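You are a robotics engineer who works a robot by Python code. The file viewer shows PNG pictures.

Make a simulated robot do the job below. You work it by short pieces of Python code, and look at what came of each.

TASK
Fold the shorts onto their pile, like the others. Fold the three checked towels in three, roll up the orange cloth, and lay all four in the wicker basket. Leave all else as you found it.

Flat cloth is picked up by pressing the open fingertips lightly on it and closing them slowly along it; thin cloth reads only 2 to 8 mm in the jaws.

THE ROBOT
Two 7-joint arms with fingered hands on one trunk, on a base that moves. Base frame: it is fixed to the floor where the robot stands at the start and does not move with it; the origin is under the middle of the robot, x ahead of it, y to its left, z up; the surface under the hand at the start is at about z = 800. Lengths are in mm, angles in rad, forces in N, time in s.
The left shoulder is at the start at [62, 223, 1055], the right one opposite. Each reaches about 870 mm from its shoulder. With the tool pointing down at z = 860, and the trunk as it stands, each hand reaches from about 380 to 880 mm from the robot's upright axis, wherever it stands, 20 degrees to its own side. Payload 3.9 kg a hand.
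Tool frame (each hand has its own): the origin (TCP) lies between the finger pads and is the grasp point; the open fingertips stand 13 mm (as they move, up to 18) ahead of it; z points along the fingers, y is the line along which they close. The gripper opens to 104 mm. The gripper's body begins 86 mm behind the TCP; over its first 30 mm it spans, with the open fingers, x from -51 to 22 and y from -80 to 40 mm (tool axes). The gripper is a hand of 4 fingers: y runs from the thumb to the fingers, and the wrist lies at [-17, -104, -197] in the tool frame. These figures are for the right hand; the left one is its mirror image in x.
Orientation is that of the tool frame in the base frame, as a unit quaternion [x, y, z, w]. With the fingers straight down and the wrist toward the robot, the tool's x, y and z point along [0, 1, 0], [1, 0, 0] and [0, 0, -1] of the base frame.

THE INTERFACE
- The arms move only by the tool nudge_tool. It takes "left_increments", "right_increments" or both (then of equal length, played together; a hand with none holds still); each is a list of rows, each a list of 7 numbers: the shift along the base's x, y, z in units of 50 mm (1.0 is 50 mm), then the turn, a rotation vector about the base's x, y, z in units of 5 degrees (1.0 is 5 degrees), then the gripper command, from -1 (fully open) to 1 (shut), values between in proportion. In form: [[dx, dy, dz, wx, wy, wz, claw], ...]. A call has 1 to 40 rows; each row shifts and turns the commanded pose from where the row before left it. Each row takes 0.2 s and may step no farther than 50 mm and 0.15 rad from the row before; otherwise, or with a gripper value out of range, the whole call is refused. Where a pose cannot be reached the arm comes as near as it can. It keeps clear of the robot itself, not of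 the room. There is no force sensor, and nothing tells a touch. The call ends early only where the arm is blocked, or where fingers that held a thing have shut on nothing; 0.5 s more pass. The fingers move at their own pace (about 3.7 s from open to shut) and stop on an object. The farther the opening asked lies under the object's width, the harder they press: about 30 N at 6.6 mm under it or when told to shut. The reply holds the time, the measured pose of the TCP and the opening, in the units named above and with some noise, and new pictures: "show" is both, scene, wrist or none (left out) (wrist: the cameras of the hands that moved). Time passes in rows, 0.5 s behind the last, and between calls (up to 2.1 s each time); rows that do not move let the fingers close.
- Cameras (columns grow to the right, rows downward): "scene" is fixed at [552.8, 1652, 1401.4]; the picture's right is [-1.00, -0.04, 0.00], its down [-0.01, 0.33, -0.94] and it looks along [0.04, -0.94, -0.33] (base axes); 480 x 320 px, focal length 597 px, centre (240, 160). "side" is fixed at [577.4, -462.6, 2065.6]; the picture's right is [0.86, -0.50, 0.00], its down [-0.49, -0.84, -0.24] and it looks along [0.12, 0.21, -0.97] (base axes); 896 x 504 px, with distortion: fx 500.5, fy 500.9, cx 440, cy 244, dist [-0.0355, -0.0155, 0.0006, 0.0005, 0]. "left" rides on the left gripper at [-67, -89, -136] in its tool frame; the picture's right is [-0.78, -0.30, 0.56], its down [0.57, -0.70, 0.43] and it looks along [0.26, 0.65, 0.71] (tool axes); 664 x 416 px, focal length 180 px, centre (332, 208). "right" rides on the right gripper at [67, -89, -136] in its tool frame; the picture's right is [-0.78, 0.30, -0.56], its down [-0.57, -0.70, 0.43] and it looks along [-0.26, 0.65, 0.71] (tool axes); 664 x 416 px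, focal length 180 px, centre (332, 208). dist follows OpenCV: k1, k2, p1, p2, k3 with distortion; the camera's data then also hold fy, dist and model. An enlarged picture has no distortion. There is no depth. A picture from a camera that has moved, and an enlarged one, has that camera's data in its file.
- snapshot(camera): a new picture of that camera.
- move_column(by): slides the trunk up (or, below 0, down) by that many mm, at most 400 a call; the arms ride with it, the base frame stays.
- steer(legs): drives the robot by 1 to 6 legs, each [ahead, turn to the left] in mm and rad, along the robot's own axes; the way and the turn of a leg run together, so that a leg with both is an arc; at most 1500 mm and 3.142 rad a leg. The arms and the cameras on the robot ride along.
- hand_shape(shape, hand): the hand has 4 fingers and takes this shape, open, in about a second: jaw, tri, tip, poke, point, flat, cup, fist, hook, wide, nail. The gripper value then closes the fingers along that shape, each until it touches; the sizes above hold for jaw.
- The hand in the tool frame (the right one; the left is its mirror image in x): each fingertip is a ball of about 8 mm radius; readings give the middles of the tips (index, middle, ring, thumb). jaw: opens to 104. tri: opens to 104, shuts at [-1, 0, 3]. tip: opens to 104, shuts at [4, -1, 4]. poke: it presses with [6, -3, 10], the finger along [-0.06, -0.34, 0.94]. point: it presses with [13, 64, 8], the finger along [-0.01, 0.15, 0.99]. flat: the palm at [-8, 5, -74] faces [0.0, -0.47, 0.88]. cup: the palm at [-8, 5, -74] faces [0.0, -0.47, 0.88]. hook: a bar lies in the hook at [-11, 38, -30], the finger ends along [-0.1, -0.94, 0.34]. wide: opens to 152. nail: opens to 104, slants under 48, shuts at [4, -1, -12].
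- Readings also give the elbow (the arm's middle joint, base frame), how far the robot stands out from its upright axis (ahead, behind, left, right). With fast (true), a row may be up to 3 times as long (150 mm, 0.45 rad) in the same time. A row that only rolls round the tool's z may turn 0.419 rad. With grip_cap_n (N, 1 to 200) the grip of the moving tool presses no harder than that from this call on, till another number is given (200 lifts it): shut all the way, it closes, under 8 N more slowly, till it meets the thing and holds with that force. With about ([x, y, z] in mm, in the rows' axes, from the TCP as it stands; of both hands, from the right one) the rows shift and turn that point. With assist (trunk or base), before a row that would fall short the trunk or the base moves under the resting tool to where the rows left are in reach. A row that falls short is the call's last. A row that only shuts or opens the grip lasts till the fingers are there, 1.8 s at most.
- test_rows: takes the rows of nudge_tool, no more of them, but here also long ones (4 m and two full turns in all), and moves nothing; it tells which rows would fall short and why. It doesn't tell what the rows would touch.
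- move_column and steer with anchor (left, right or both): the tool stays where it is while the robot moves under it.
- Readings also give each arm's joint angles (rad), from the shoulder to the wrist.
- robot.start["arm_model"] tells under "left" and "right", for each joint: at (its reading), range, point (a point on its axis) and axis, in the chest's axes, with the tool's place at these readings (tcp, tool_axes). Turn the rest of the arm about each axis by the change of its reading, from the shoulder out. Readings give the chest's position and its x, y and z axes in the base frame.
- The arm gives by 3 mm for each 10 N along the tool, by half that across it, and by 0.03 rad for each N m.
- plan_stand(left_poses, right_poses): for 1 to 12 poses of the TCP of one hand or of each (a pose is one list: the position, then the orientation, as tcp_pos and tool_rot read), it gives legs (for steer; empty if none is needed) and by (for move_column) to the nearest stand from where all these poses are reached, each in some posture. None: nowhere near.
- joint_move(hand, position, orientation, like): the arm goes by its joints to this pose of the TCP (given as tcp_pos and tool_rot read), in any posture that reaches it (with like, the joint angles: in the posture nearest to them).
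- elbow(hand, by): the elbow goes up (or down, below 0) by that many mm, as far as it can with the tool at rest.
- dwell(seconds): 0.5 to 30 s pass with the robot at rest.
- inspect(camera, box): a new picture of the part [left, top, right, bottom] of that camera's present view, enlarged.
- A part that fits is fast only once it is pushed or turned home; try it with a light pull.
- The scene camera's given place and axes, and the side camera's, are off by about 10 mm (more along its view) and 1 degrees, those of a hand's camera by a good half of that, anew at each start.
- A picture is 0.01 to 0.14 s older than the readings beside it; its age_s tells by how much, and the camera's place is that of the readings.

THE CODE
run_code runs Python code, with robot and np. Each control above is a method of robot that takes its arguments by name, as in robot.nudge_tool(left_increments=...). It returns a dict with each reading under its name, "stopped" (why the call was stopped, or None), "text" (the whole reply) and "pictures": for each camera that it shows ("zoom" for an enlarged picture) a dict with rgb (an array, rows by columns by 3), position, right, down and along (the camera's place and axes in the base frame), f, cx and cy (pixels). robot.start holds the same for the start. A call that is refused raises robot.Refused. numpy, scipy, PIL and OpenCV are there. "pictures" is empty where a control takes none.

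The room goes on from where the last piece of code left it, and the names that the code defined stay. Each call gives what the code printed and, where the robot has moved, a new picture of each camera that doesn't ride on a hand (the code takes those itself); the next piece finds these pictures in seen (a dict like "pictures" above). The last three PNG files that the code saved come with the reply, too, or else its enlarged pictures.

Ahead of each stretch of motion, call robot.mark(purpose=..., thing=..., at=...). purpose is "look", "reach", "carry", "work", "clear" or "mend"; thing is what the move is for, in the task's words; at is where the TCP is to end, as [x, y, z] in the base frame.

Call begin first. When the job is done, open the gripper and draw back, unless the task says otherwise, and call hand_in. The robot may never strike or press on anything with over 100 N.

Request:
begin()

```text
The code runs in /workdir/runs/start0.
time: 0.0
left_tcp_pos: [386.4, 433.8, 1010.3]
left_tool_rot: [0.709, 0.705, -0.001, 0.002]
left_width: 103.6
left_shape: jaw
left_fingertips: [[-11.6, 59.6, 2.9], [11.1, 60.5, 4.3], [34.8, 59.7, 0.3], [0.3, -59.2, 0.8]]
left_joint angles: [-0.386, 1.197, 1.007, 2.365, 1.491, -1.642, 0.396]
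left_elbow: [16.1, 499.2, 979.2]
right_tcp_pos: [507.1, 6.1, 929.3]
right_tool_rot: [0.708, 0.706, 0.0, 0.001]
right_width: 103.6
right_shape: jaw
right_fingertips: [[12.0, 59.1, 3.0], [-11.2, 60.2, 4.6], [-35.1, 58.6, 1.0], [0.1, -59.8, 1.2]]
right_joint angles: [1.449, 0.855, -1.031, 1.904, -2.075, 1.597, -1.852]
right_elbow: [349.1, -348.2, 1094.1]
trunk travel left (down, up): [-506.0, 434.0]
robot x, y, heading: [-1.1, -5.1, 0.006]
stands out: [580.0, 240.0, 570.0, 410.0]
chest position: [0.1, -0.0, 1053.5]
chest axes: [[1.0, 0.0, -0.0001], [0.0, 1.0, -0.0001], [0.0001, 0.0001, 1.0]]
at 0 s; pictures: scene, side
```

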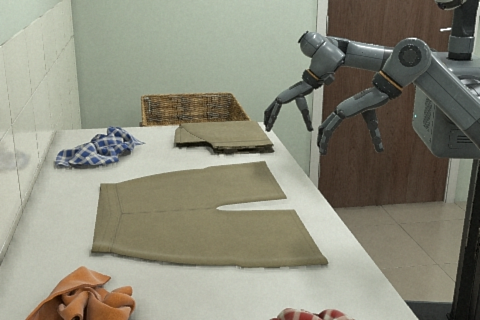

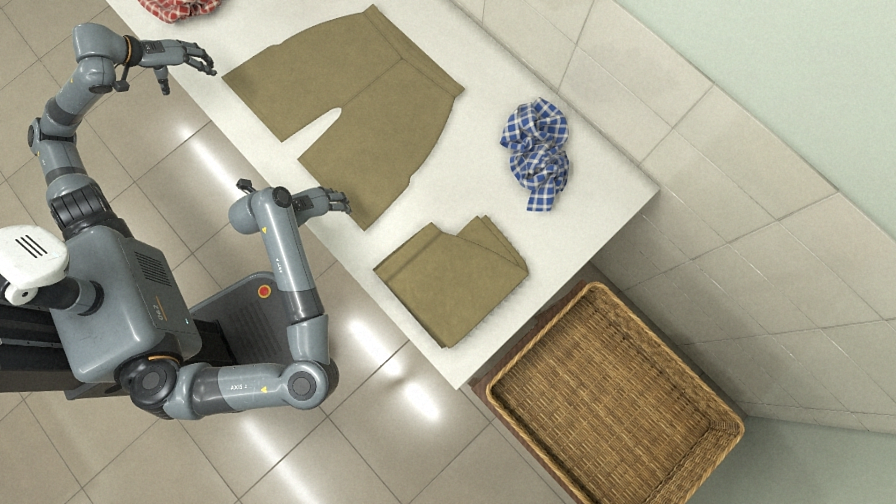

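```python
import numpy as np, json
from PIL import Image
print(robot.start.keys())
print(robot.start['arm_model'])
for c in ['scene','side','left','right']:
    r=robot.snapshot(camera=c)
    p=r['pictures'][c]
    print(c,{k:v for k,v in p.items() if k!='rgb'})
    Image.fromarray(p['rgb']).save(f'{c}.png')
```

```text
dict_keys(['stopped', 'text', 'time', 'left_tcp_pos', 'left_tool_rot', 'left_width', 'left_shape', 'left_fingertips', 'left_joint angles', 'left_elbow', 'right_tcp_pos', 'right_tool_rot', 'right_width', 'right_shape', 'right_fingertips', 'right_joint angles', 'right_elbow', 'trunk travel left (down, up)', 'robot x, y, heading', 'stands out', 'chest position', 'chest axes', 'pictures', 'arm_model'])
{'left': {'at': [-0.38589, 1.19712, 1.00775, 2.36422, 1.48964, -1.64166, 0.39619], 'range': [[-1.15192, 2.96706], [-0.40143, 2.56563], [-2.56563, 2.56563], [0.03491, 2.51327], [-2.86234, 2.86234], [-2.00713, 2.00713], [-3.00197, 3.00197]], 'point': [[69.9, 153.4, 0.1], [62.1, 222.5, 1.6], [41.8, 302.1, -26.3], [16.4, 499.2, -74.9], [102.3, 484.4, -3.0], [281.2, 451.7, 153.3], [314.4, 451.3, 109.5]], 'axis': [[0.0, -0.9553, -0.2956], [0.9265, 0.1113, -0.3595], [0.2348, -0.9175, 0.3211], [0.6266, -0.1097, -0.7716], [-0.6886, 0.3858, -0.614], [-0.3131, -0.9219, -0.2281], [-0.6037, 0.0078, 0.7972]], 'slides': [False, False, False, False, False, False, False], 'tcp': [386.0, 433.3, -42.9], 'tool_axes': [[0.0059, 1.0, -0.0053], [1.0, -0.0059, 0.0024], [0.0024, -0.0053, -1.0]]}, 'right': {'at': [1.4481, 0.85591, -1.03166, 1.9045, -2.07555, 1.59767, -1.85214], 'range': [[-1.15192, 2.96706], [-0.40143, 2.56563], [-2.56563, 2.56563], [0.03491, 2.51327], [-2.86234, 2.86234], [-2.00713, 2.00713], [-3.00197, 3.00197]], 'point': [[69.9, -153.7, 0.1], [90.2, -217.9, 17.3], [163.4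, -264.3, 22.2], [349.3, -347.8, 40.2], [400.7, -250.0, 64.4], [401.8, -10.4, 72.2], [435.0, -10.5, 28.4]], 'axis': [[0.0, -0.9554, 0.2954], [-0.1223, -0.2932, -0.9482], [0.843, -0.5349, 0.0566], [-0.1639, -0.1552, 0.9742], [0.2079, 0.9599, 0.1879], [-0.7648, 0.2793, -0.5805], [0.6039, -0.0028, -0.797]], 'slides': [False, False, False, False, False, False, False], 'tcp': [506.8, 5.9, -124.1], 'tool_axes': [[0.0031, 1.0, -0.0012], [1.0, -0.003, 0.0027], [0.0027, -0.0012, -1.0]]}}
scene {'position': array([ 552.8, 1652. , 1401.4]), 'right': array([-0.9992, -0.0402,  0.    ]), 'down': array([-0.0133,  0.33  , -0.9439]), 'along': array([ 0.0379, -0.9431, -0.3303]), 'f': 597.1, 'cx': 240.0, 'cy': 160.0, 'age_s': 0.115}
side {'position': array([ 577.4, -462.6, 2065.6]), 'right': array([ 0.8632, -0.5048,  0.    ]), 'down': array([-0.4895, -0.8371, -0.2443]), 'along': array([ 0.1233,  0.2109, -0.9697]), 'f': 500.5, 'cx': 440.0, 'cy': 244.0, 'fy': 500.9, 'dist': array([-0.0355, -0.0155,  0.0006,  0.0005,  0.    ]), 'model': 'radial', 'age_s': 0.078}
left {'position': array([ 297. ,  367. , 1146.5]), 'right': array([-0.3003, -0.7775, -0.5526]), 'down': array([-0.6962,  0.5747, -0.4302]), 'along': array([ 0.652 ,  0.2555, -0.7139]), 'f': 179.8, 'cx': 332.0, 'cy': 208.0, 'age_s': 0.026}
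right {'position': array([ 418.1,   73.6, 1065.5]), 'right': array([ 0.2914, -0.7756,  0.56  ]), 'down': array([-0.7025, -0.5708, -0.425 ]), 'along': array([ 0.6492, -0.2695, -0.7113]), 'f': 179.8, 'cx': 332.0, 'cy': 208.0, 'age_s': 0.049}
at 0 s; pictures: side.png, left.png, right.png
```

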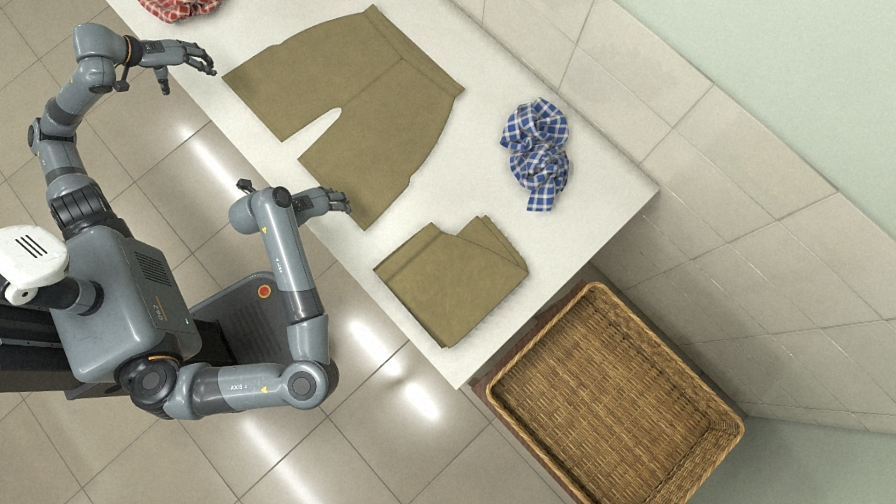

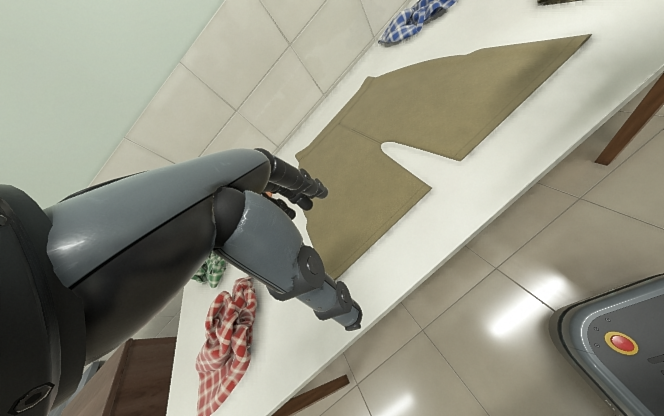

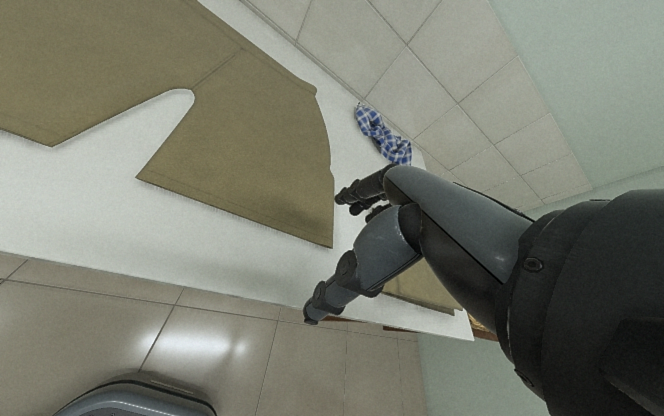

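```python
import cv2
from scipy.spatial.transform import Rotation as Rot
def ray(p,uv):
    uv=np.atleast_2d(np.array(uv,float))
    if 'dist' in p and p['dist'] is not None:
        K=np.array([[p['f'],0,p['cx']],[0,p.get('fy',p['f']),p['cy']],[0,0,1]])
        n=cv2.undistortPoints(uv.reshape(-1,1,2),K,np.array(p['dist'])).reshape(-1,2)
    else:
        n=np.stack([(uv[:,0]-p['cx'])/p['f'],(uv[:,1]-p['cy'])/p.get('fy',p['f'])],1)
    return n[:,:1]*np.array(p['right'])+n[:,1:]*np.array(p['down'])+np.array(p['along'])
def onz(p,uv,z=800):
    d=ray(p,uv); o=np.array(p['position'])
    return np.squeeze(o+d*((z-o[2])/d[:,2:3]))
def proj(p,P):
    P=np.atleast_2d(np.array(P,float))-np.array(p['position'])
    zz=P@np.array(p['along']); x=P@np.array(p['right'])/zz; y=P@np.array(p['down'])/zz
    if 'dist' in p and p['dist'] is not None:
        k1,k2,p1,p2,k3=p['dist']; r2=x*x+y*y
        bad=r2>1.5
        s=1+k1*r2+k2*r2**2+k3*r2**3
        x,y=x*s+2*p1*x*y+p2*(r2+2*x*x), y*s+p1*(r2+2*y*y)+2*p2*x*y
        x=np.where(bad,1e3,x)
    u=x*p['f']+p['cx']; v=y*p.get('fy',p['f'])+p['cy']
    u=np.where(zz>0,u,-1e4)
    return np.stack([u,v],1)
def ortho(p,xr,yr,z=800,s=1.0,grid=100,name=None):
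    # image: up = +x, left = +y
    xs=np.arange(xr[1],xr[0],-1/s); ys=np.arange(yr[1],yr[0],-1/s)
    Y,X=np.meshgrid(ys,xs)
    uv=proj(p,np.stack([X.ravel(),Y.ravel(),np.full(X.size,z)],1)).astype(np.float32)
    im=cv2.remap(np.ascontiguousarray(p['rgb']),uv[:,0].reshape(X.shape)-0.5,uv[:,1].reshape(X.shape)-0.5,cv2.INTER_CUBIC)
    if grid:
        ov=im.copy()
        for x in range(int(np.ceil(xr[0]/grid))*grid,int(xr[1])+1,grid):
            v=int(round((xr[1]-x)*s)); cv2.line(ov,(0,v),(im.shape[1],v),(0,255,255),1)
        for y in range(int(np.ceil(yr[0]/grid))*grid,int(yr[1])+1,grid):
            u=int(round((yr[1]-y)*s)); cv2.line(ov,(u,0),(u,im.shape[0]),(0,255,255),1)
        im=cv2.addWeighted(im,0.7,ov,0.3,0)
        for x in range(int(np.ceil(xr[0]/grid))*grid,int(xr[1])+1,grid):
            v=int(round((xr[1]-x)*s)); cv2.putText(im,str(x),(2,v-2),0,0.4,(255,0,0),1)
        for y in range(int(np.ceil(yr[0]/grid))*grid,int(yr[1])+1,grid):
            u=int(round((yr[1]-y)*s)); cv2.putText(im,str(y),(u+2,12),0,0.4,(255,0,0),1)
    if name: Image.fromarray(im).save(name)
    return im
def snap(c):
    return robot.snapshot(camera=c)['pictures'][c]
def zoom(c,box,name=None):
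    p=robot.inspect(camera=c,box=box)['pictures']['zoom']
    if name: Image.fromarray(p['rgb']).save(name)
    return p
P0={c:snap(c) for c in ['scene','side','left','right']}
ortho(P0['side'],(200,1400),(-1100,900),s=0.6,name='o_side.png')
z1=zoom('side',[360,200,560,360],'z1.png')
z2=zoom('scene',[130,85,290,170],'z2.png')
print({k:(v if k!='rgb' else v.shape) for k,v in z1.items()})
```

```text
{'position': array([ 577.4, -462.6, 2065.6]), 'right': array([ 0.8632, -0.5048,  0.    ]), 'down': array([-0.4895, -0.8371, -0.2443]), 'along': array([ 0.1233,  0.2109, -0.9697]), 'f': 1577.9, 'cx': 384.7, 'cy': 138.9, 'age_s': 0.078, 'rgb': (506, 896, 3)}
at 0 s; pictures: o_side.png, z1.png, z2.png
```

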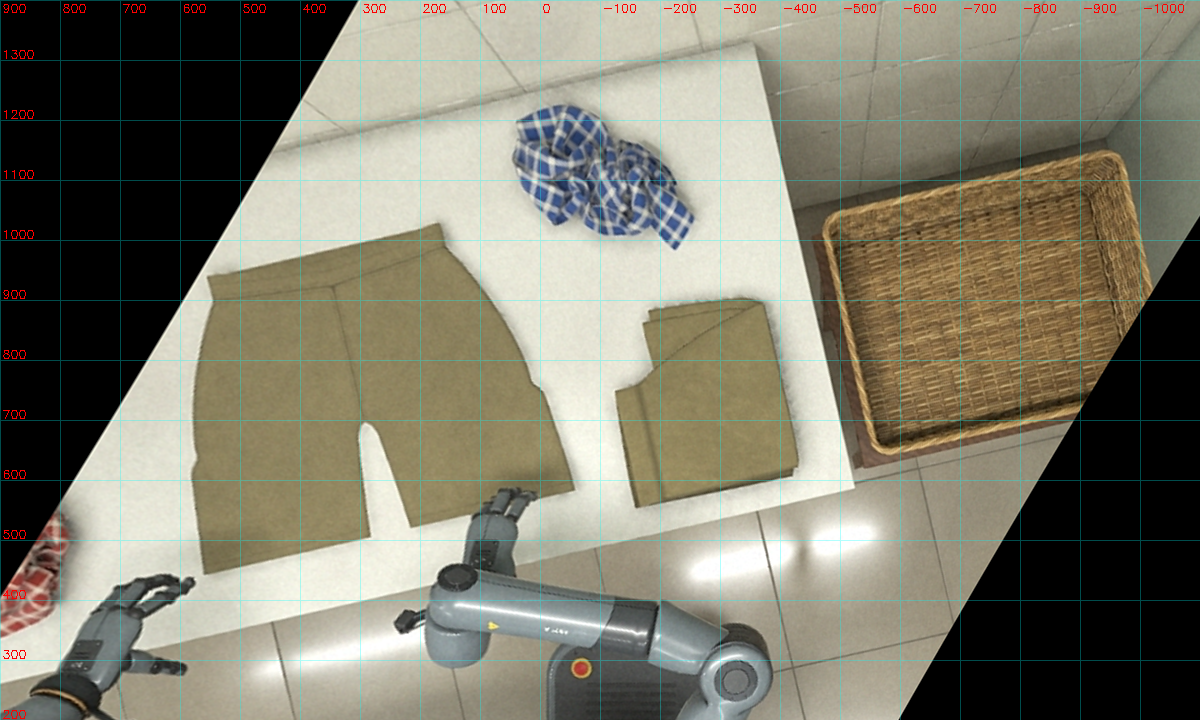

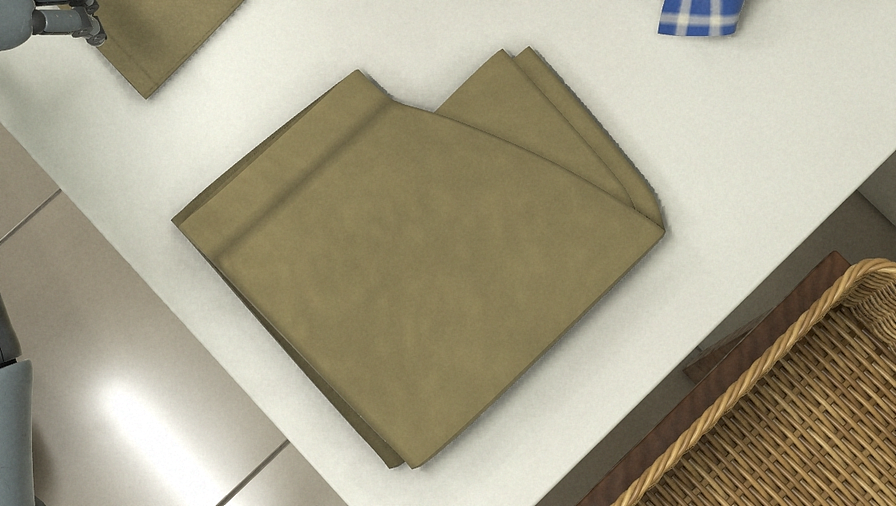

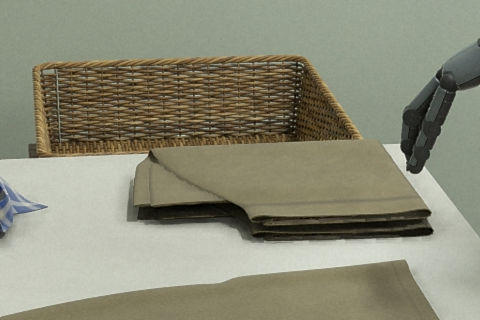

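```python
ortho(P0['left'],(0,1400),(-600,1800),s=0.5,name='o_left.png')
zl=zoom('left',[130,230,330,416],'z1.png')
zs=zoom('scene',[160,115,290,165],'z2.png')
```

```text
at 0 s; pictures: o_left.png, z1.png, z2.png
```

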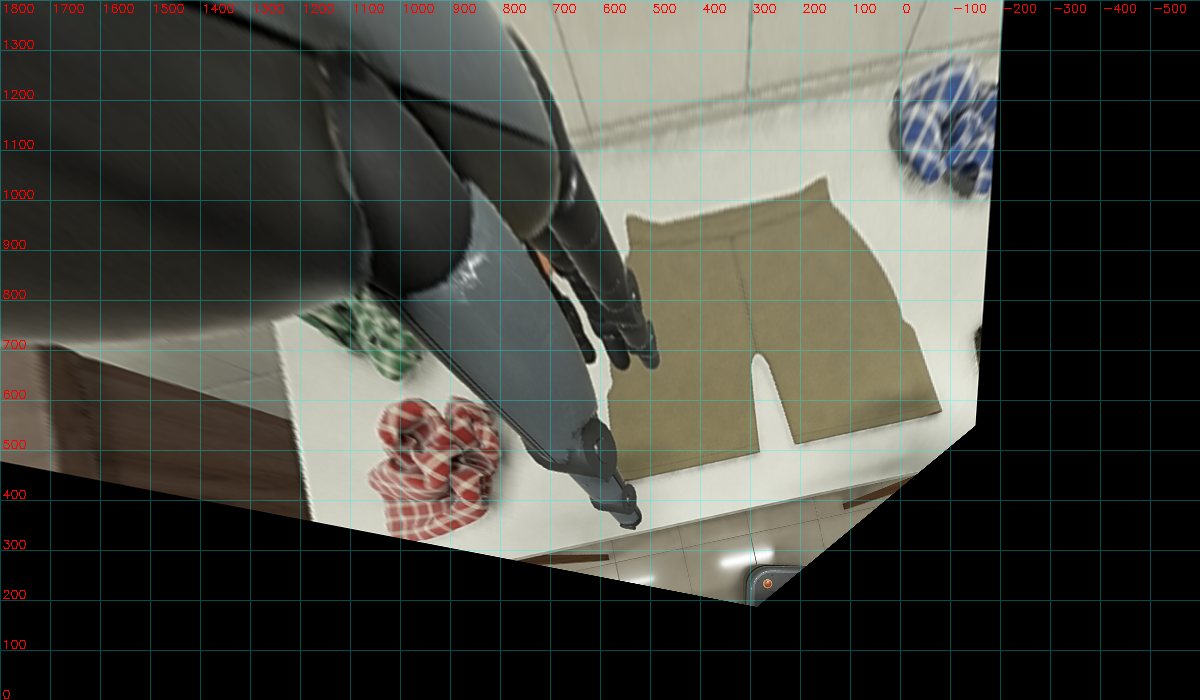

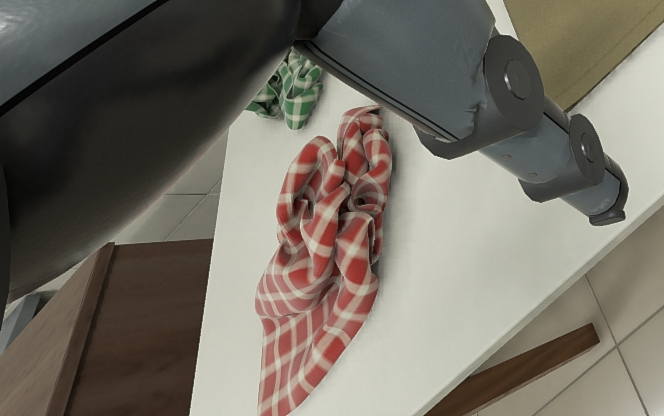

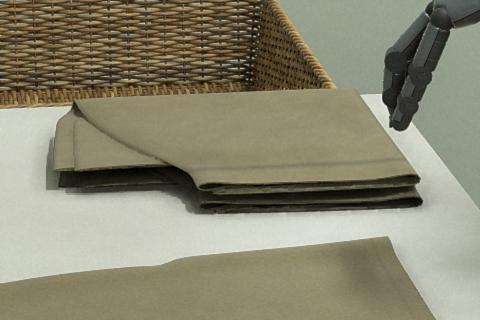

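```python
import time
za=zoom('side',[410,205,559,289],'z1.png')
zb=zoom('scene',[168,118,248,171]); Image.fromarray(zb['rgb']).resize((960,640),Image.LANCZOS).save('z2.png')
zc=zoom('scene',[205,112,285,165]); Image.fromarray(zc['rgb']).resize((960,640),Image.LANCZOS).save('z3.png')
```

```text
at 0 s; pictures: z1.png, z2.png, z3.png
```

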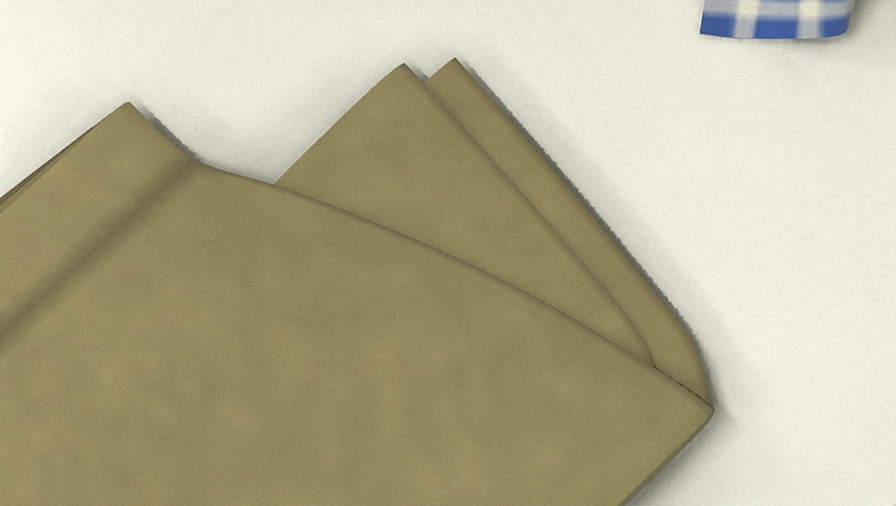

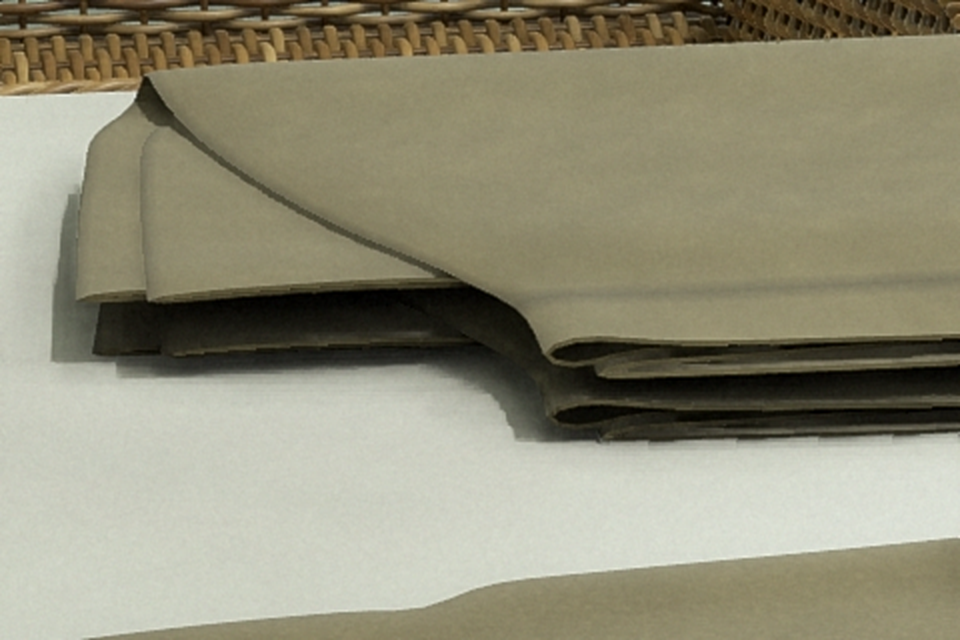

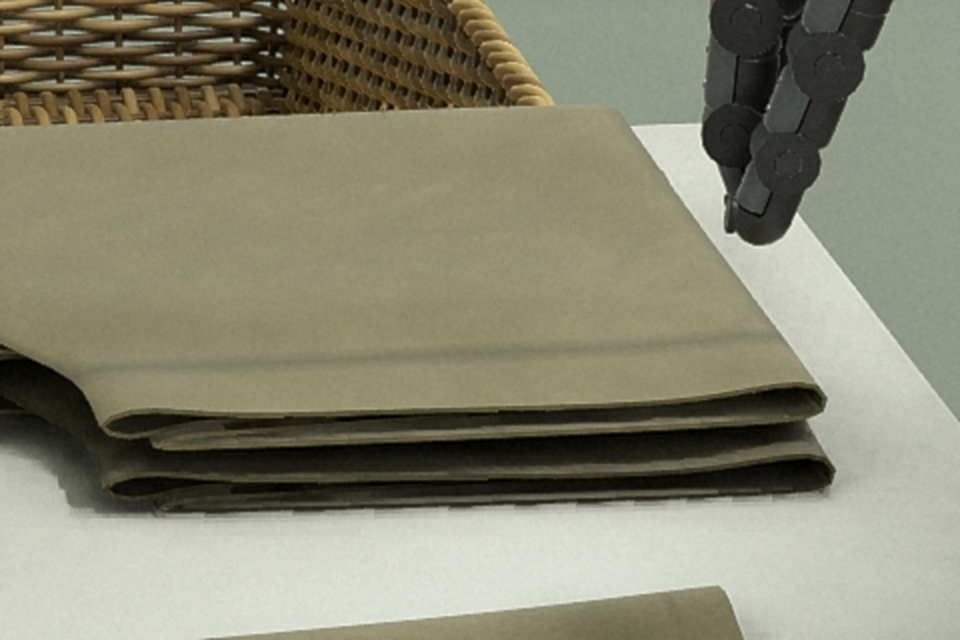

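```python
SZ={'scene':(480,320),'side':(896,504),'left':(664,416),'right':(664,416)}
def zoomat(c,P,half,name=None,ref=None):
    p=ref if ref is not None else snap(c)
    u,v=proj(p,P)[0]; W,H=SZ[c]; hh=half*H/W
    u=min(max(u,half),W-half); v=min(max(v,hh),H-hh)
    return zoom(c,[int(u-half),int(v-hh),int(u+half),int(v+hh)],name)
feat={'WL':((940,553),(0.55,0.83)),'WR':((1028,168),(0.83,-0.55)),'HLo':((443,560),(-0.83,0.55)),'HLi':((507,285),(-0.55,-0.83)),'HRi':((522,215),(-0.83,0.55)),'HRo':((585,-57),(-0.55,-0.83))}
tiles=[];obs0={}
for c in ['side','scene','left','right']:
    row=[]
    for k,(xy,d) in feat.items():
        u,v=proj(P0[c],[*xy,800])[0]
        if not(5<u<SZ[c][0]-5 and 2<v<SZ[c][1]-2): row.append(np.zeros((200,200,3),np.uint8)); continue
        z=zoomat(c,[*xy,800],SZ[c][0]/10,ref=P0[c])
        im=ortho(z,(xy[0]-50,xy[0]+50),(xy[1]-50,xy[1]+50),s=2,grid=0)
        f=im.astype(float); m=((f[...,0]-f[...,2])/(f.sum(2)+1)>0.06)&(f.sum(2)>150)
        m=cv2.morphologyEx(m.astype(np.uint8),cv2.MORPH_OPEN,np.ones((3,3)))
        ii,jj=np.nonzero(m)
        if len(ii):
            X=xy[0]+50-ii/2;Y=xy[1]+50-jj/2; b=np.argmax(X*d[0]+Y*d[1])
            obs0[(c,k)]=(X[b],Y[b]); cv2.circle(im,(int(jj[b]),int(ii[b])),3,(255,0,0),1)
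        row.append(im[:200,:200])
    tiles.append(np.hstack(row))
Image.fromarray(np.vstack(tiles)).save('t.png')
for k,v in obs0.items(): print(k,v)
```

```text
('side', 'WL') (np.float64(941.0), np.float64(556.5))
('side', 'WR') (np.float64(1029.0), np.float64(167.5))
('side', 'HLo') (np.float64(433.5), np.float64(603.0))
('side', 'HLi') (np.float64(505.5), np.float64(283.0))
('side', 'HRi') (np.float64(521.0), np.float64(216.5))
('side', 'HRo') (np.float64(583.5), np.float64(-57.5))
('scene', 'WL') (np.float64(919.5), np.float64(603.0))
('scene', 'WR') (np.float64(995.5), np.float64(146.0))
('scene', 'HLo') (np.float64(416.0), np.float64(566.5))
('scene', 'HLi') (np.float64(499.5), np.float64(235.5))
('scene', 'HRi') (np.float64(490.5), np.float64(233.5))
('scene', 'HRo') (np.float64(546.0), np.float64(-60.0))
('left', 'WL') (np.float64(925.5), np.float64(584.0))
('left', 'WR') (np.float64(1045.5), np.float64(149.0))
('left', 'HLo') (np.float64(438.0), np.float64(550.5))
('left', 'HLi') (np.float64(496.5), np.float64(281.0))
('left', 'HRi') (np.float64(511.5), np.float64(211.5))
('left', 'HRo') (np.float64(578.5), np.float64(-83.5))
('right', 'WR') (np.float64(1026.0), np.float64(170.5))
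('right', 'HLi') (np.float64(497.5), np.float64(282.5))
('right', 'HRi') (np.float64(513.0), np.float64(217.0))
('right', 'HRo') (np.float64(580.0), np.float64(-58.5))
at 0 s; pictures: t.png
```

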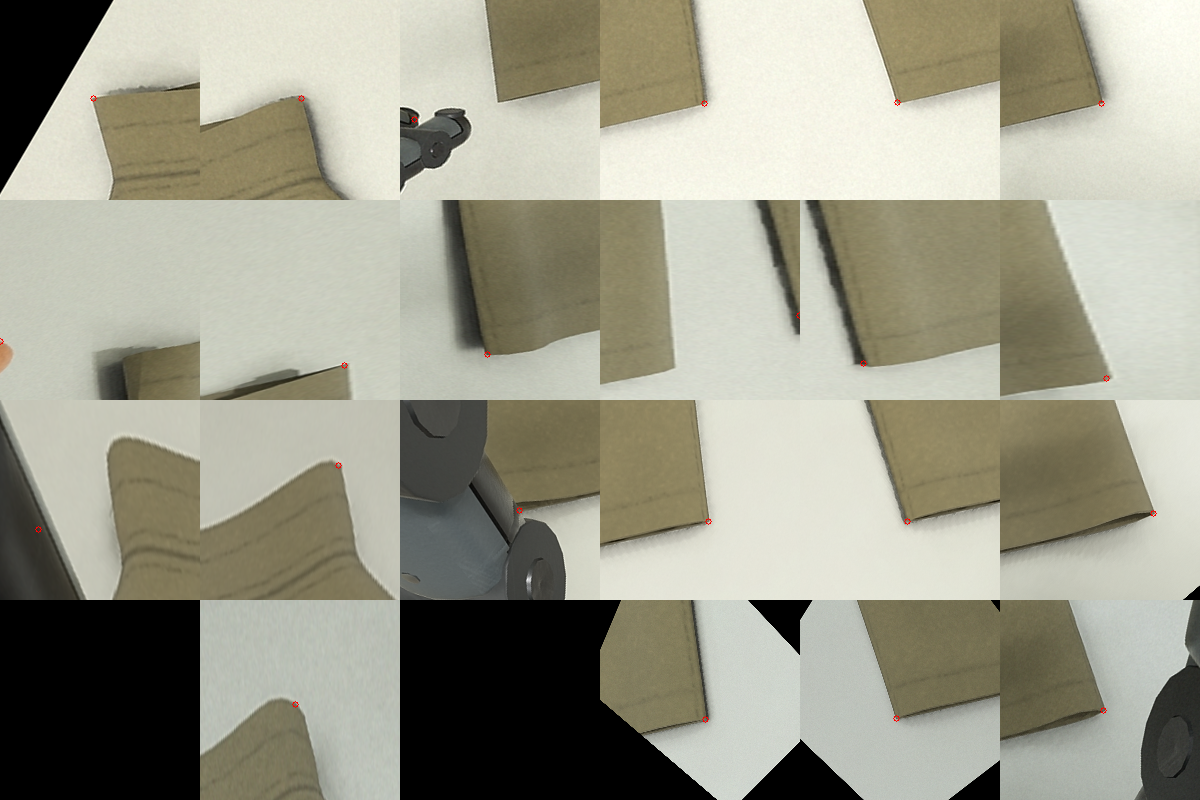

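```python
S=robot.dwell if False else None
st=robot.start
def tips(st,h):
    R=Rot.from_quat(st[h+'_tool_rot']); return np.array(st[h+'_tcp_pos'])+R.apply(np.array(st[h+'_fingertips']))
def mark_pts(z,pts,sc=1):
    im=np.ascontiguousarray(z['rgb'].copy())
    if sc!=1: im=cv2.resize(im,None,fx=sc,fy=sc,interpolation=cv2.INTER_CUBIC)
    for i,(u,v) in enumerate(proj(z,pts)*sc):
        cv2.circle(im,(int(u),int(v)),3,(255,0,0),-1); cv2.putText(im,str(i),(int(u)+4,int(v)-4),0,0.5,(255,0,0),1)
    return im
ZZ={}
ims=[]
for h in ['left','right']:
    T=tips(st,h); ZZ['side',h]=zoomat('side',T.mean(0),75,ref=P0['side']); ims.append(mark_pts(ZZ['side',h],T)); print(h,T, proj(ZZ['side',h],T))
Image.fromarray(np.vstack(ims)).save('t.png')
ims=[]
for h in ['left','right']:
    T=tips(st,h); ZZ['scene',h]=zoomat('scene',T.mean(0),55,ref=P0['scene']); ims.append(mark_pts(ZZ['scene',h],T,1.5)); print(proj(ZZ['scene',h],T)*1.5)
Image.fromarray(np.vstack(ims)).save('t2.png')
```

```text
left [[ 445.93739011  421.85095693 1007.53421819]
 [ 446.9678346   444.53935397 1006.03928555]
 [ 446.29639566  468.26027392 1009.93763478]
 [ 327.20382681  434.43134906 1009.41429263]] [[545.40229945 267.35488608]
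 [527.80807741 228.13242232]
 [499.97207376 181.63581329]
 [273.41306711 367.15823307]]
right [[566.23789983  17.92856504 926.36676756]
 [567.27450178  -5.27669583 924.80109703]
 [565.60179174 -29.16695262 928.43258044]
 [447.30227698   6.36740495 928.01515903]] [[494.56064949 182.20003555]
 [523.98078109 229.01241695]
 [546.01201774 276.72977787]
 [242.85685019 346.23503441]]
[[266.17385294 225.65140393]
 [267.98798856 251.22111973]
 [276.11500365 262.79540417]
 [632.98041446 236.40413808]]
[[296.96494811 256.25509724]
 [295.1629311  244.92006197]
 [299.62098828 222.28900938]
 [570.15116542 248.28452553]]
at 0 s; pictures: t.png, t2.png
```

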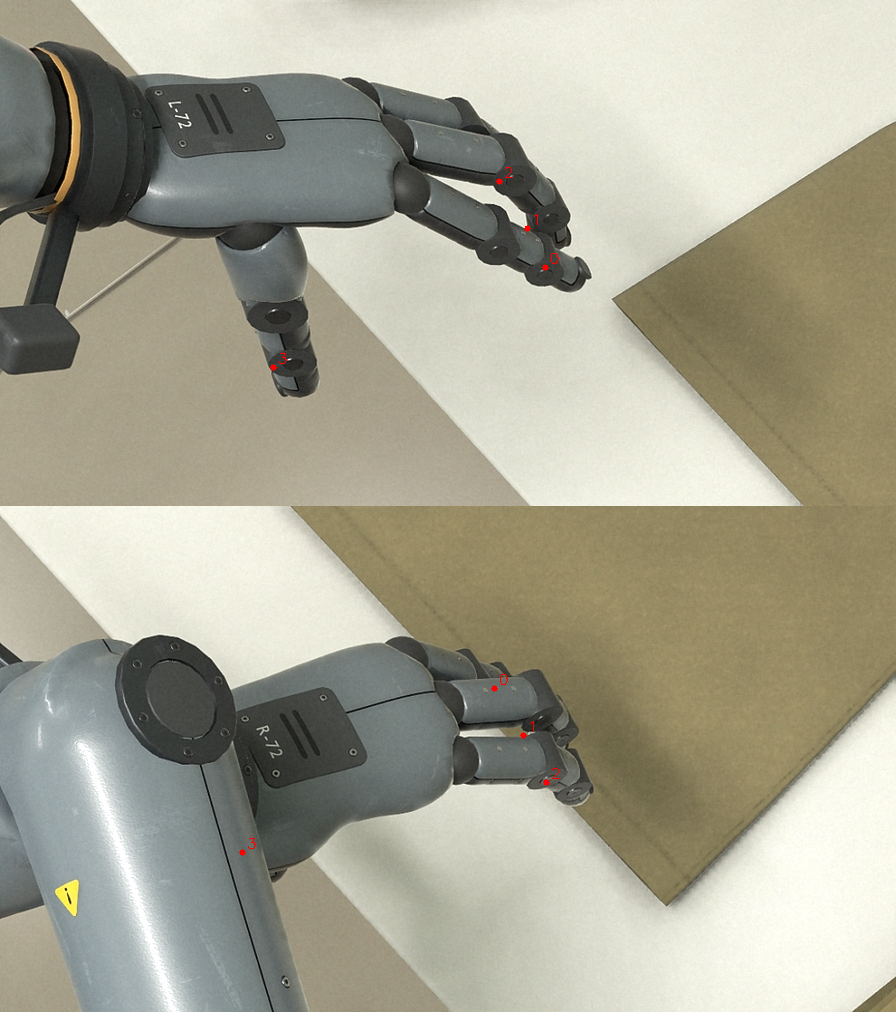

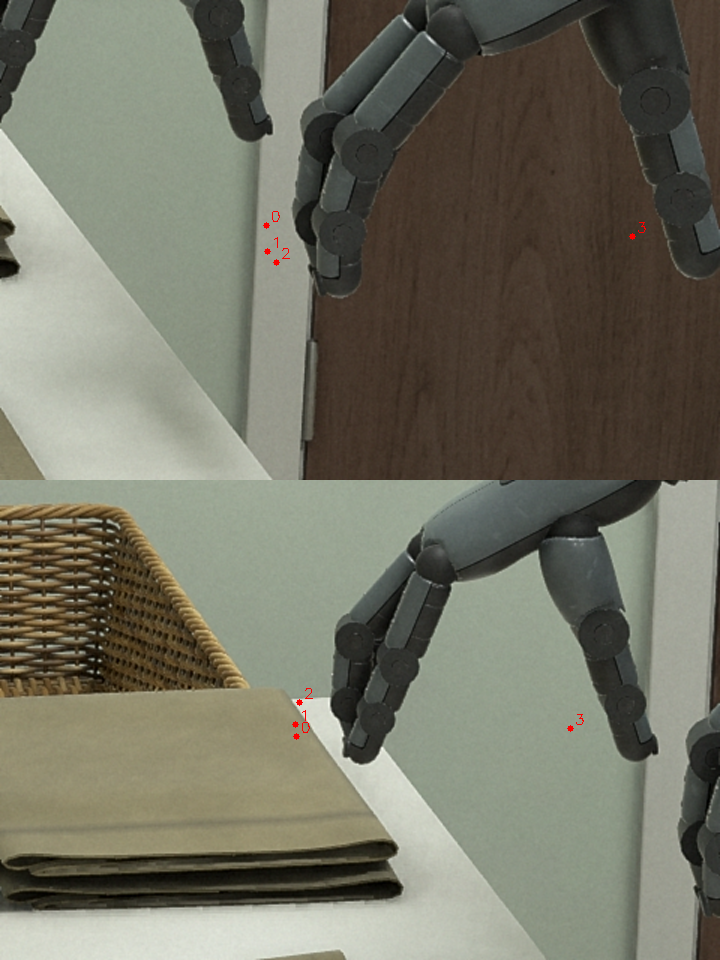

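```python
feat2={'TNR':(587,-522),'TFR':(1328,-355),'CR':(698,290),'PW':(555,-160)}
tiles=[];ZT={}
for c in ['side','scene','left','right']:
    row=[]
    for k,xy in feat2.items():
        u,v=proj(P0[c],[*xy,800])[0]
        if not(5<u<SZ[c][0]-5 and 2<v<SZ[c][1]-2): row.append(np.zeros((240,300,3),np.uint8)); continue
        z=zoomat(c,[*xy,800],SZ[c][0]/12,ref=P0[c]); 
        u,v=proj(z,[*xy,800])[0]
        M=np.array([[1,0,150-int(u)],[0,1,120-int(v)]],np.float32)
        z=dict(z); z['rgb']=cv2.warpAffine(np.ascontiguousarray(z['rgb']),M,(300,240)); z['cx']+=M[0,2]; z['cy']+=M[1,2]
        ZT[c,k]=z; row.append(z['rgb'])
    tiles.append(np.hstack(row))
Image.fromarray(np.vstack(tiles)).save('t.png')
```

```text
at 0 s; pictures: t.png
```

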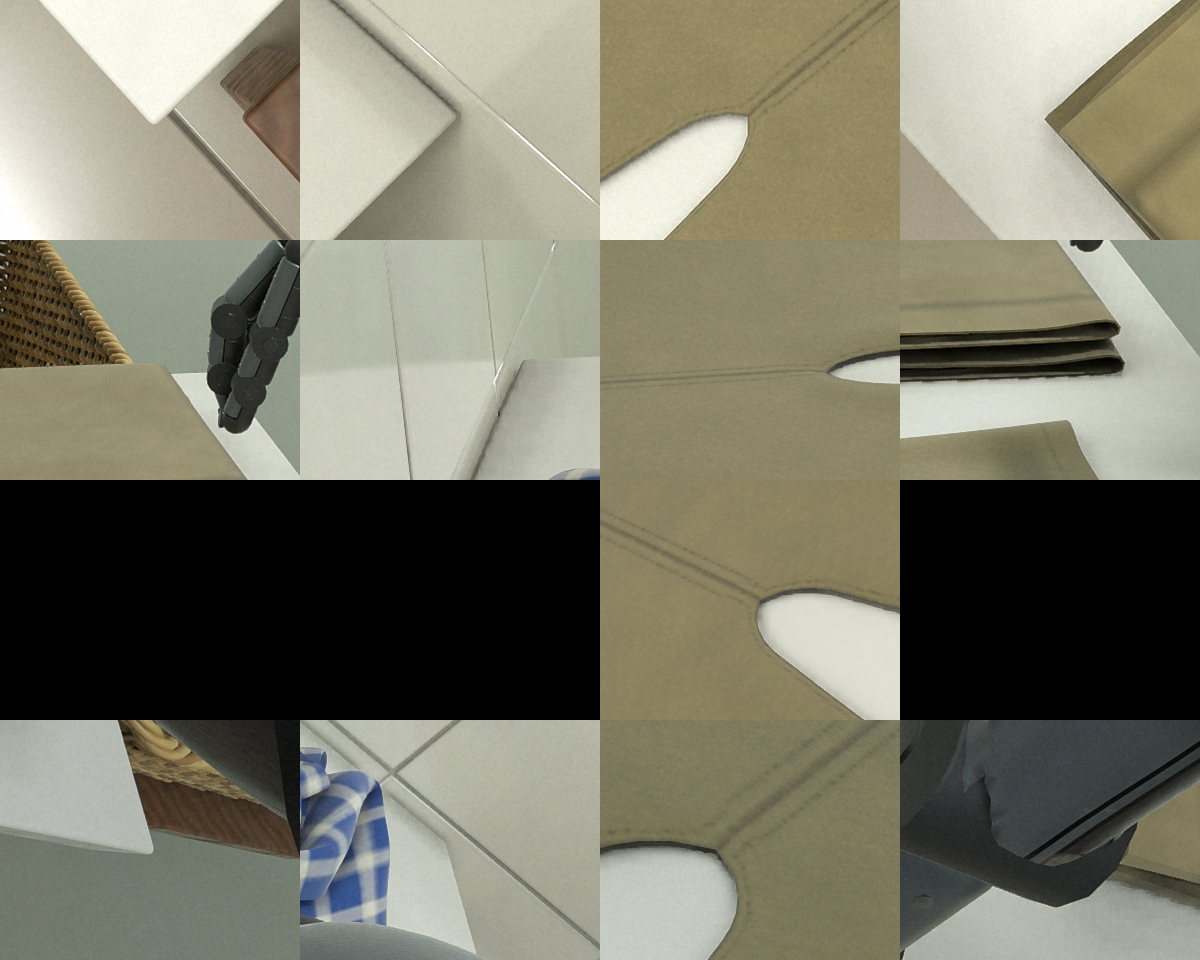

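```python
ims=[]
for h in ['left','right']:
    T=tips(st,h); ZZ[h,h]=zoomat(h,T[[0,3]].mean(0),140,ref=P0[h]); ims.append(mark_pts(ZZ[h,h],T,1.5)); print(proj(ZZ[h,h],T)*1.5)
Image.fromarray(np.vstack(ims)).save('t.png')
```

```text
[[462.33988904 157.47253102]
 [413.35500086 196.69809535]
 [355.49959934 232.55067655]
 [561.80800869 557.67725146]]
[[541.50692559 156.31060429]
 [591.62612007 196.42257981]
 [648.77668909 234.82126389]
 [438.39564555 558.07127286]]
at 0 s; pictures: t.png
```

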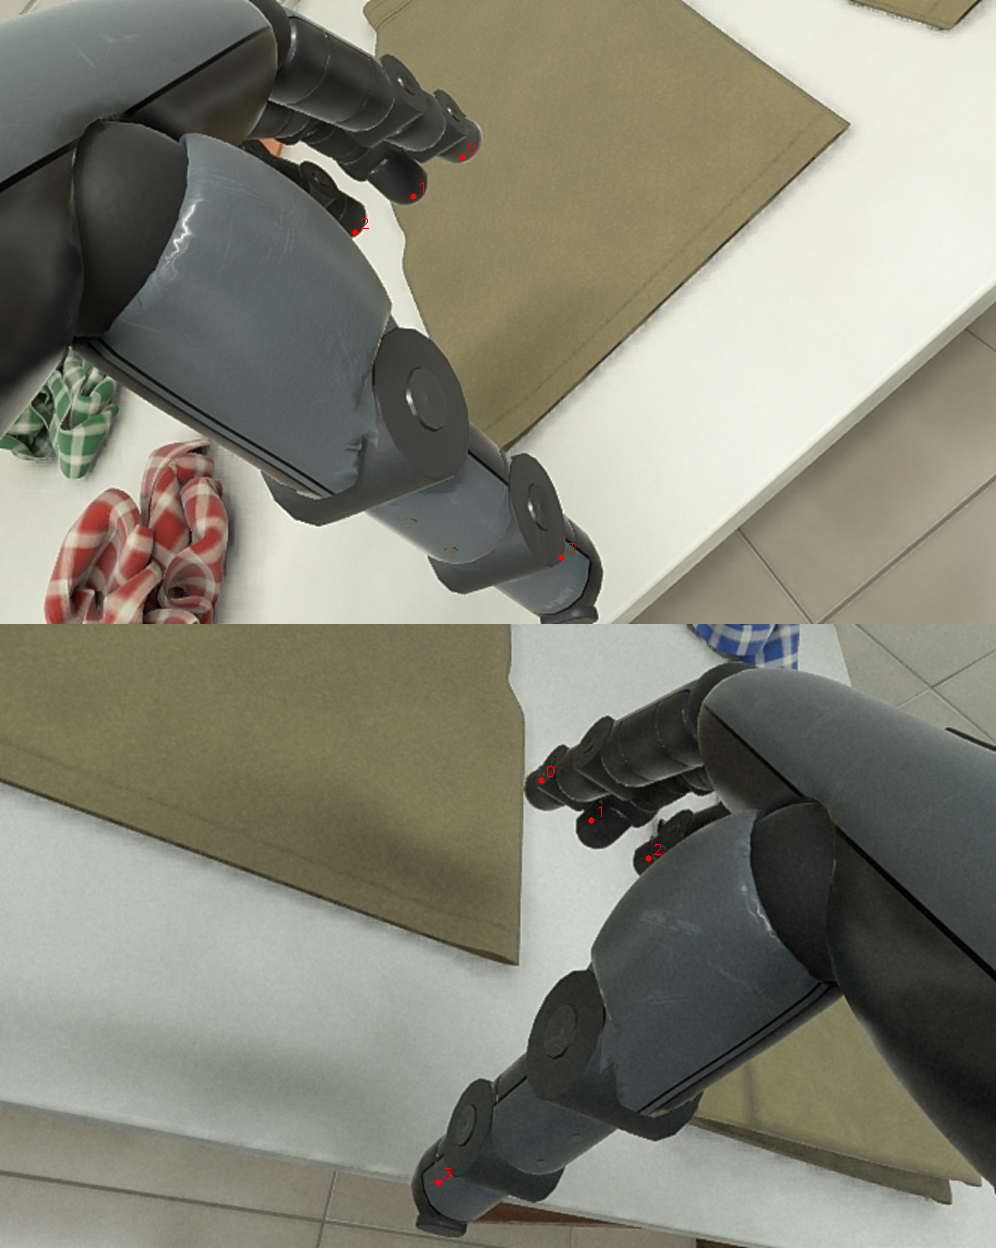

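```python
from scipy.optimize import least_squares
def axes(p): return np.stack([p['right'],p['down'],p['along']],1)
def corr(p,c6):
    A=axes(p); A2=A@Rot.from_rotvec(c6[:3]).as_matrix()
    q=dict(p); q['position']=np.array(p['position'])+A@c6[3:]; q['right'],q['down'],q['along']=A2[:,0],A2[:,1],A2[:,2]
    return q
def nrm(p,uv):
    d=ray(p,uv)[0]; return np.linalg.solve(axes(p),d)[:2]
OBS=[] # cam, rawpose, name or xyz, normalised xy, sigma mm
def pose(p): return {k:np.array(p[k]) for k in ['position','right','down','along']}
def addobs(c,p,name,uv,sig=1.0): OBS.append((c,pose(p),name,nrm(p,uv),sig))
def addxy(c,name,xy,sig=1.5):
    p=P0[c]; d=np.linalg.solve(axes(p),np.array([*xy,800])-p['position']); OBS.append((c,pose(p),name,d[:2]/d[2],sig))
for (c,k) in [('side','WL'),('side','WR'),('side','HLi'),('side','HRi'),('side','HRo'),('scene','WR'),('scene','HRo'),('left','WR'),('left','HLi'),('left','HRi'),('left','HRo'),('right','WR'),('right','HLi'),('right','HRi'),('right','HRo')]:
    addxy(c,k,obs0[c,k],3 if k[0]=='W' else 1.5)
addxy('side','HLo',(443+50-101/2,560+50-98/2)); addxy('scene','HLo',(416,566.5)); addxy('scene','HLi',(507+50-168/2,285+50-75/2)); addxy('scene','HRi',(522+50-165/2,215+50-70/2))
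addobs('side',ZT['side','TNR'],'TNR',(153,124)); addobs('right',ZT['right','TNR'],'TNR',(153,130),3)
addobs('side',ZT['side','TFR'],'TFR',(158,116),2); addobs('scene',ZT['scene','TFR'],'TFR',(223,121),2); addobs('right',ZT['right','TFR'],'TFR',(145,121),3)
for c,uv in [('side',(149,116)),('scene',(228,131)),('left',(160,121)),('right',(120,131))]: addobs(c,ZT[c,'CR'],'CR',uv)
TL,TR=tips(st,'left'),tips(st,'right')
addobs('side',ZZ['side','left'],('left',TL[0]),(572,276),1.5); addobs('side',ZZ['side','left'],('left',TL[3]),(301,381),1.5); addobs('side',ZZ['side','right'],('right',TR[2]),(573,286),1.5)
addobs('scene',ZZ['scene','left'],('left',TL[2]),np.array((338,272))/1.5,1.5); addobs('scene',ZZ['scene','left'],('left',TL[3]),np.array((696,252))/1.5,1.5)
addobs('scene',ZZ['scene','right'],('right',TR[0]),np.array((364,265))/1.5,1.5); addobs('scene',ZZ['scene','right'],('right',TR[3]),np.array((634,263))/1.5,1.5)
for i,uv in enumerate([(460,140),(404,181),(343,217),(567,573)]): addobs('left',ZZ['left','left'],('left',TL[i]),np.array(uv)/1.5,2 if i==3 else 1)
for i,uv in enumerate([(546,165),(600,202),(656,234),(448,564)]): addobs('right',ZZ['right','right'],('right',TR[i]),np.array(uv)/1.5,2 if i==3 else 1)
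names=['WL','WR','HLo','HLi','HRi','HRo','CR','TNR','TFR']
init={**{k:v[0] for k,v in feat.items()},**feat2}
hz={'WL':(10,6),'WR':(10,6),'HLo':(4,2),'HLi':(3,2),'HRi':(3,2),'HRo':(4,2),'CR':(6,3),'TNR':(-1,1),'TFR':(-1,1)}
cams=['side','scene','left','right']
def unpack(x):
    C={c:x[6*i:6*i+6] for i,c in enumerate(cams)}; off={'left':x[24:27],'right':x[27:30]}; zt=x[30]
    pts={n:x[31+3*i:34+3*i] for i,n in enumerate(names)}
    return C,off,zt,pts
def res(x):
    C,off,zt,pts=unpack(x); r=[]
    for c,p,n,xy,sig in OBS:
        q=corr(p,C[c]); 
        if c in off: q['position']=q['position']+off[c]
        P=pts[n] if isinstance(n,str) else n[1]+off[n[0]]
        d=np.linalg.solve(axes(q),P-q['position']); r+=list((d[:2]/d[2]-xy)*d[2]/sig)
    for c in cams:
        k=1 if c in('side','scene') else 0.55
        r+=list(C[c][:3]/(0.012*k))+list(C[c][3:]/(np.array([7,7,12])*(1 if k==1 else 0.4)))
    for h in off: r+=list(off[h]/2.5)
    for n in names: r.append((pts[n][2]-zt-hz[n][0])/hz[n][1])
    r.append((zt-800)/15)
    return np.array(r)
x0=np.concatenate([np.zeros(30),[800],*[[*init[n],803] for n in names]])
sol=least_squares(res,x0,loss='soft_l1',x_scale='jac')
CAL,off,zt,pts=unpack(sol.x)
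np.set_printoptions(precision=3,suppress=True,linewidth=150)
print(CAL,off,zt,pts,sep='\n'); print(np.round(res(sol.x)[:2*len(OBS)],1))
cov=np.linalg.inv(sol.jac.T@sol.jac); print(np.sqrt(cov[30,30]))
```

```text
{'side': array([-0.004, -0.008,  0.003, -2.739, -6.68 ,  3.652]), 'scene': array([ 0.001, -0.012, -0.011, -5.558, -1.011, -3.85 ]), 'left': array([-0.003, -0.007, -0.005,  1.911,  4.324, 14.469]), 'right': array([ 0.001, -0.004,  0.008, -1.769, -1.826, -4.449])}
{'left': array([ 0.575, -0.967,  0.27 ]), 'right': array([-1.296,  0.06 , -0.423])}
799.0212132640955
{'WL': array([927.931, 554.259, 809.021]), 'WR': array([1014.937,  171.362,  807.415]), 'HLo': array([433.856, 566.791, 803.878]), 'HLi': array([495.928, 290.783, 801.326]), 'HRi': array([511.634, 224.209, 801.348]), 'HRo': array([573.625, -51.345, 805.816]), 'CR': array([687.843, 298.22 , 800.902]), 'TNR': array([ 576.806, -514.685,  798.061]), 'TFR': array([1318.348, -347.201,  798.01 ])}
[ 0.  -0.  -0.3 -0.5 -0.1  0.   0.1 -0.   0.1  0.2  0.1  0.1  0.   0.4 -0.2 -0.   0.3  0.3 -0.1 -0.1 -0.1  0.2  0.5  0.4 -0.1 -0.1  0.1 -0.3  0.2
  0.1  0.2  0.   0.2  0.2 -0.7 -0.4  0.6 -0.1  0.1 -0.1 -0.1  0.3  0.1 -0.1  0.2  0.2  0.2 -0.1 -0.2  1.  -0.5 -0.2 -0.4 -0.3 -0.4 -0.  -0.  -0.
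  0.1 -1.  -0.3 -0.3  0.2  0.4 -0.  -0.1 -0.4  0.2  0.5 -0.7 -0.4 -0.4  0.8  0.   0.6  0.7 -0.4  0.3  0.9 -0.7 -0.7 -0.1 -0.6  1.7  0.7 -0.9]
2.50259808940203
at 0 s; pictures: none, as the robot has not moved
```

```python
TH=np.radians(12.73); RT=Rot.from_rotvec([0,0,TH]); ZTAB=799.0
def B(u,v,z=None):
    if z is None: return RT.apply([u,v,0])[:2]
    return RT.apply([u,v,z])
def T(P):
    P=np.array(P,float); return RT.inv().apply(P)
def fix(p,c):  # corrected camera, expressed in TABLE frame
    q=corr(p,CAL[c])
    for k in ['position','right','down','along']: q[k]=T(q[k])
    q['cam']=c
    return q
def tsnap(c): return fix(snap(c),c)
def tzoom(c,box,name=None): return fix(zoom(c,[int(b) for b in box],name),c)
def tzoomat(c,P,half,name=None):
    p=tsnap(c); u,v=proj(p,P)[0]; W,H=SZ[c]; hh=half*H/W
    u=min(max(u,half),W-half); v=min(max(v,hh),H-hh)
    return tzoom(c,[u-half,v-hh,u+half,v+hh],name)
def tri(*pairs):
    A=np.zeros((3,3));b=np.zeros(3);L=[]
    for p,uv in pairs:
        d=ray(p,uv)[0]; d/=np.linalg.norm(d); M=np.eye(3)-np.outer(d,d); A+=M; b+=M@p['position']; L.append((M,p['position']))
    X=np.linalg.solve(A,b); return X,[round(float(np.linalg.norm(M@(X-o))),1) for M,o in L]
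for n in pts: print(n,T(pts[n]))
Q={c:fix(P0[c],c) for c in cams}
print('legs',onz(Q['left'],[(600,163),(347,379)],0))
print('estop',tri((Q['side'],(264,291)),(Q['left'],(621,342))))
print('base pts', [RT.apply(onz(Q['side'],uv,230)) for uv in [(272,272),(190,308),(300,330)]])
print('basket FR',tri((Q['side'],(745,428)),(fix(z2,'scene'),(36,68))))
pz=fix(z1,'side')
print('pile top waist far',tri((pz,(360,70)),(fix(zb,'scene'),(550/2,352/2))))
print('pile top fold far',tri((pz,(665,230)),(fix(zb,'scene'),(148/2,76/2))))
print('pile top fold near',tri((pz,(415,468)),(fix(zc,'scene'),(615/2,107/2))))
print('pile top waist near',tri((pz,(172,220)),(fix(zc,'scene'),(822/2,395/2))))
print('pile hem corner',tri((pz,(528,47)),(fix(zb,'scene'),(77/2,298/2))),tri((pz,(503,50)),(fix(zb,'scene'),(150/2,300/2))))
```

```text
WL [1027.257  336.159  809.021]
WR [1027.75   -56.498  807.415]
HLo [548.087 457.255 803.878]
HLi [547.814 174.354 801.326]
HRi [548.464 105.956 801.348]
HRo [ 548.211 -176.486  805.816]
CR [736.65  139.318 800.902]
TNR [ 449.213 -629.137  798.061]
TFR [1209.433 -629.174  798.01 ]
legs [[ 498.306 -575.197    0.   ]
 [ 500.386 1005.2      0.   ]]
estop (array([168.643,  79.314, 253.978]), [1.1, 1.1])
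base pts [array([197.499, 171.59 , 230.   ]), array([-128.815,  205.408,  230.   ]), array([192.553, -74.372, 230.   ])]
basket FR (array([  902.682, -1184.63 ,   781.602]), [1.0, 1.0])
pile top waist far (array([ 691.003, -283.161,  822.781]), [0.8, 0.8])
pile top fold far (array([ 776.698, -547.351,  827.376]), [0.7, 0.7])
pile top fold near (array([ 504.175, -546.199,  829.273]), [1.0, 1.0])
pile top waist near (array([ 498.665, -272.712,  824.952]), [1.8, 1.8])
pile hem corner (array([ 808.   , -362.653,  817.8  ]), [0.9, 0.9]) (array([ 789.815, -350.77 ,  820.289]), [0.2, 0.2])
at 0 s; pictures: none, as the robot has not moved
```

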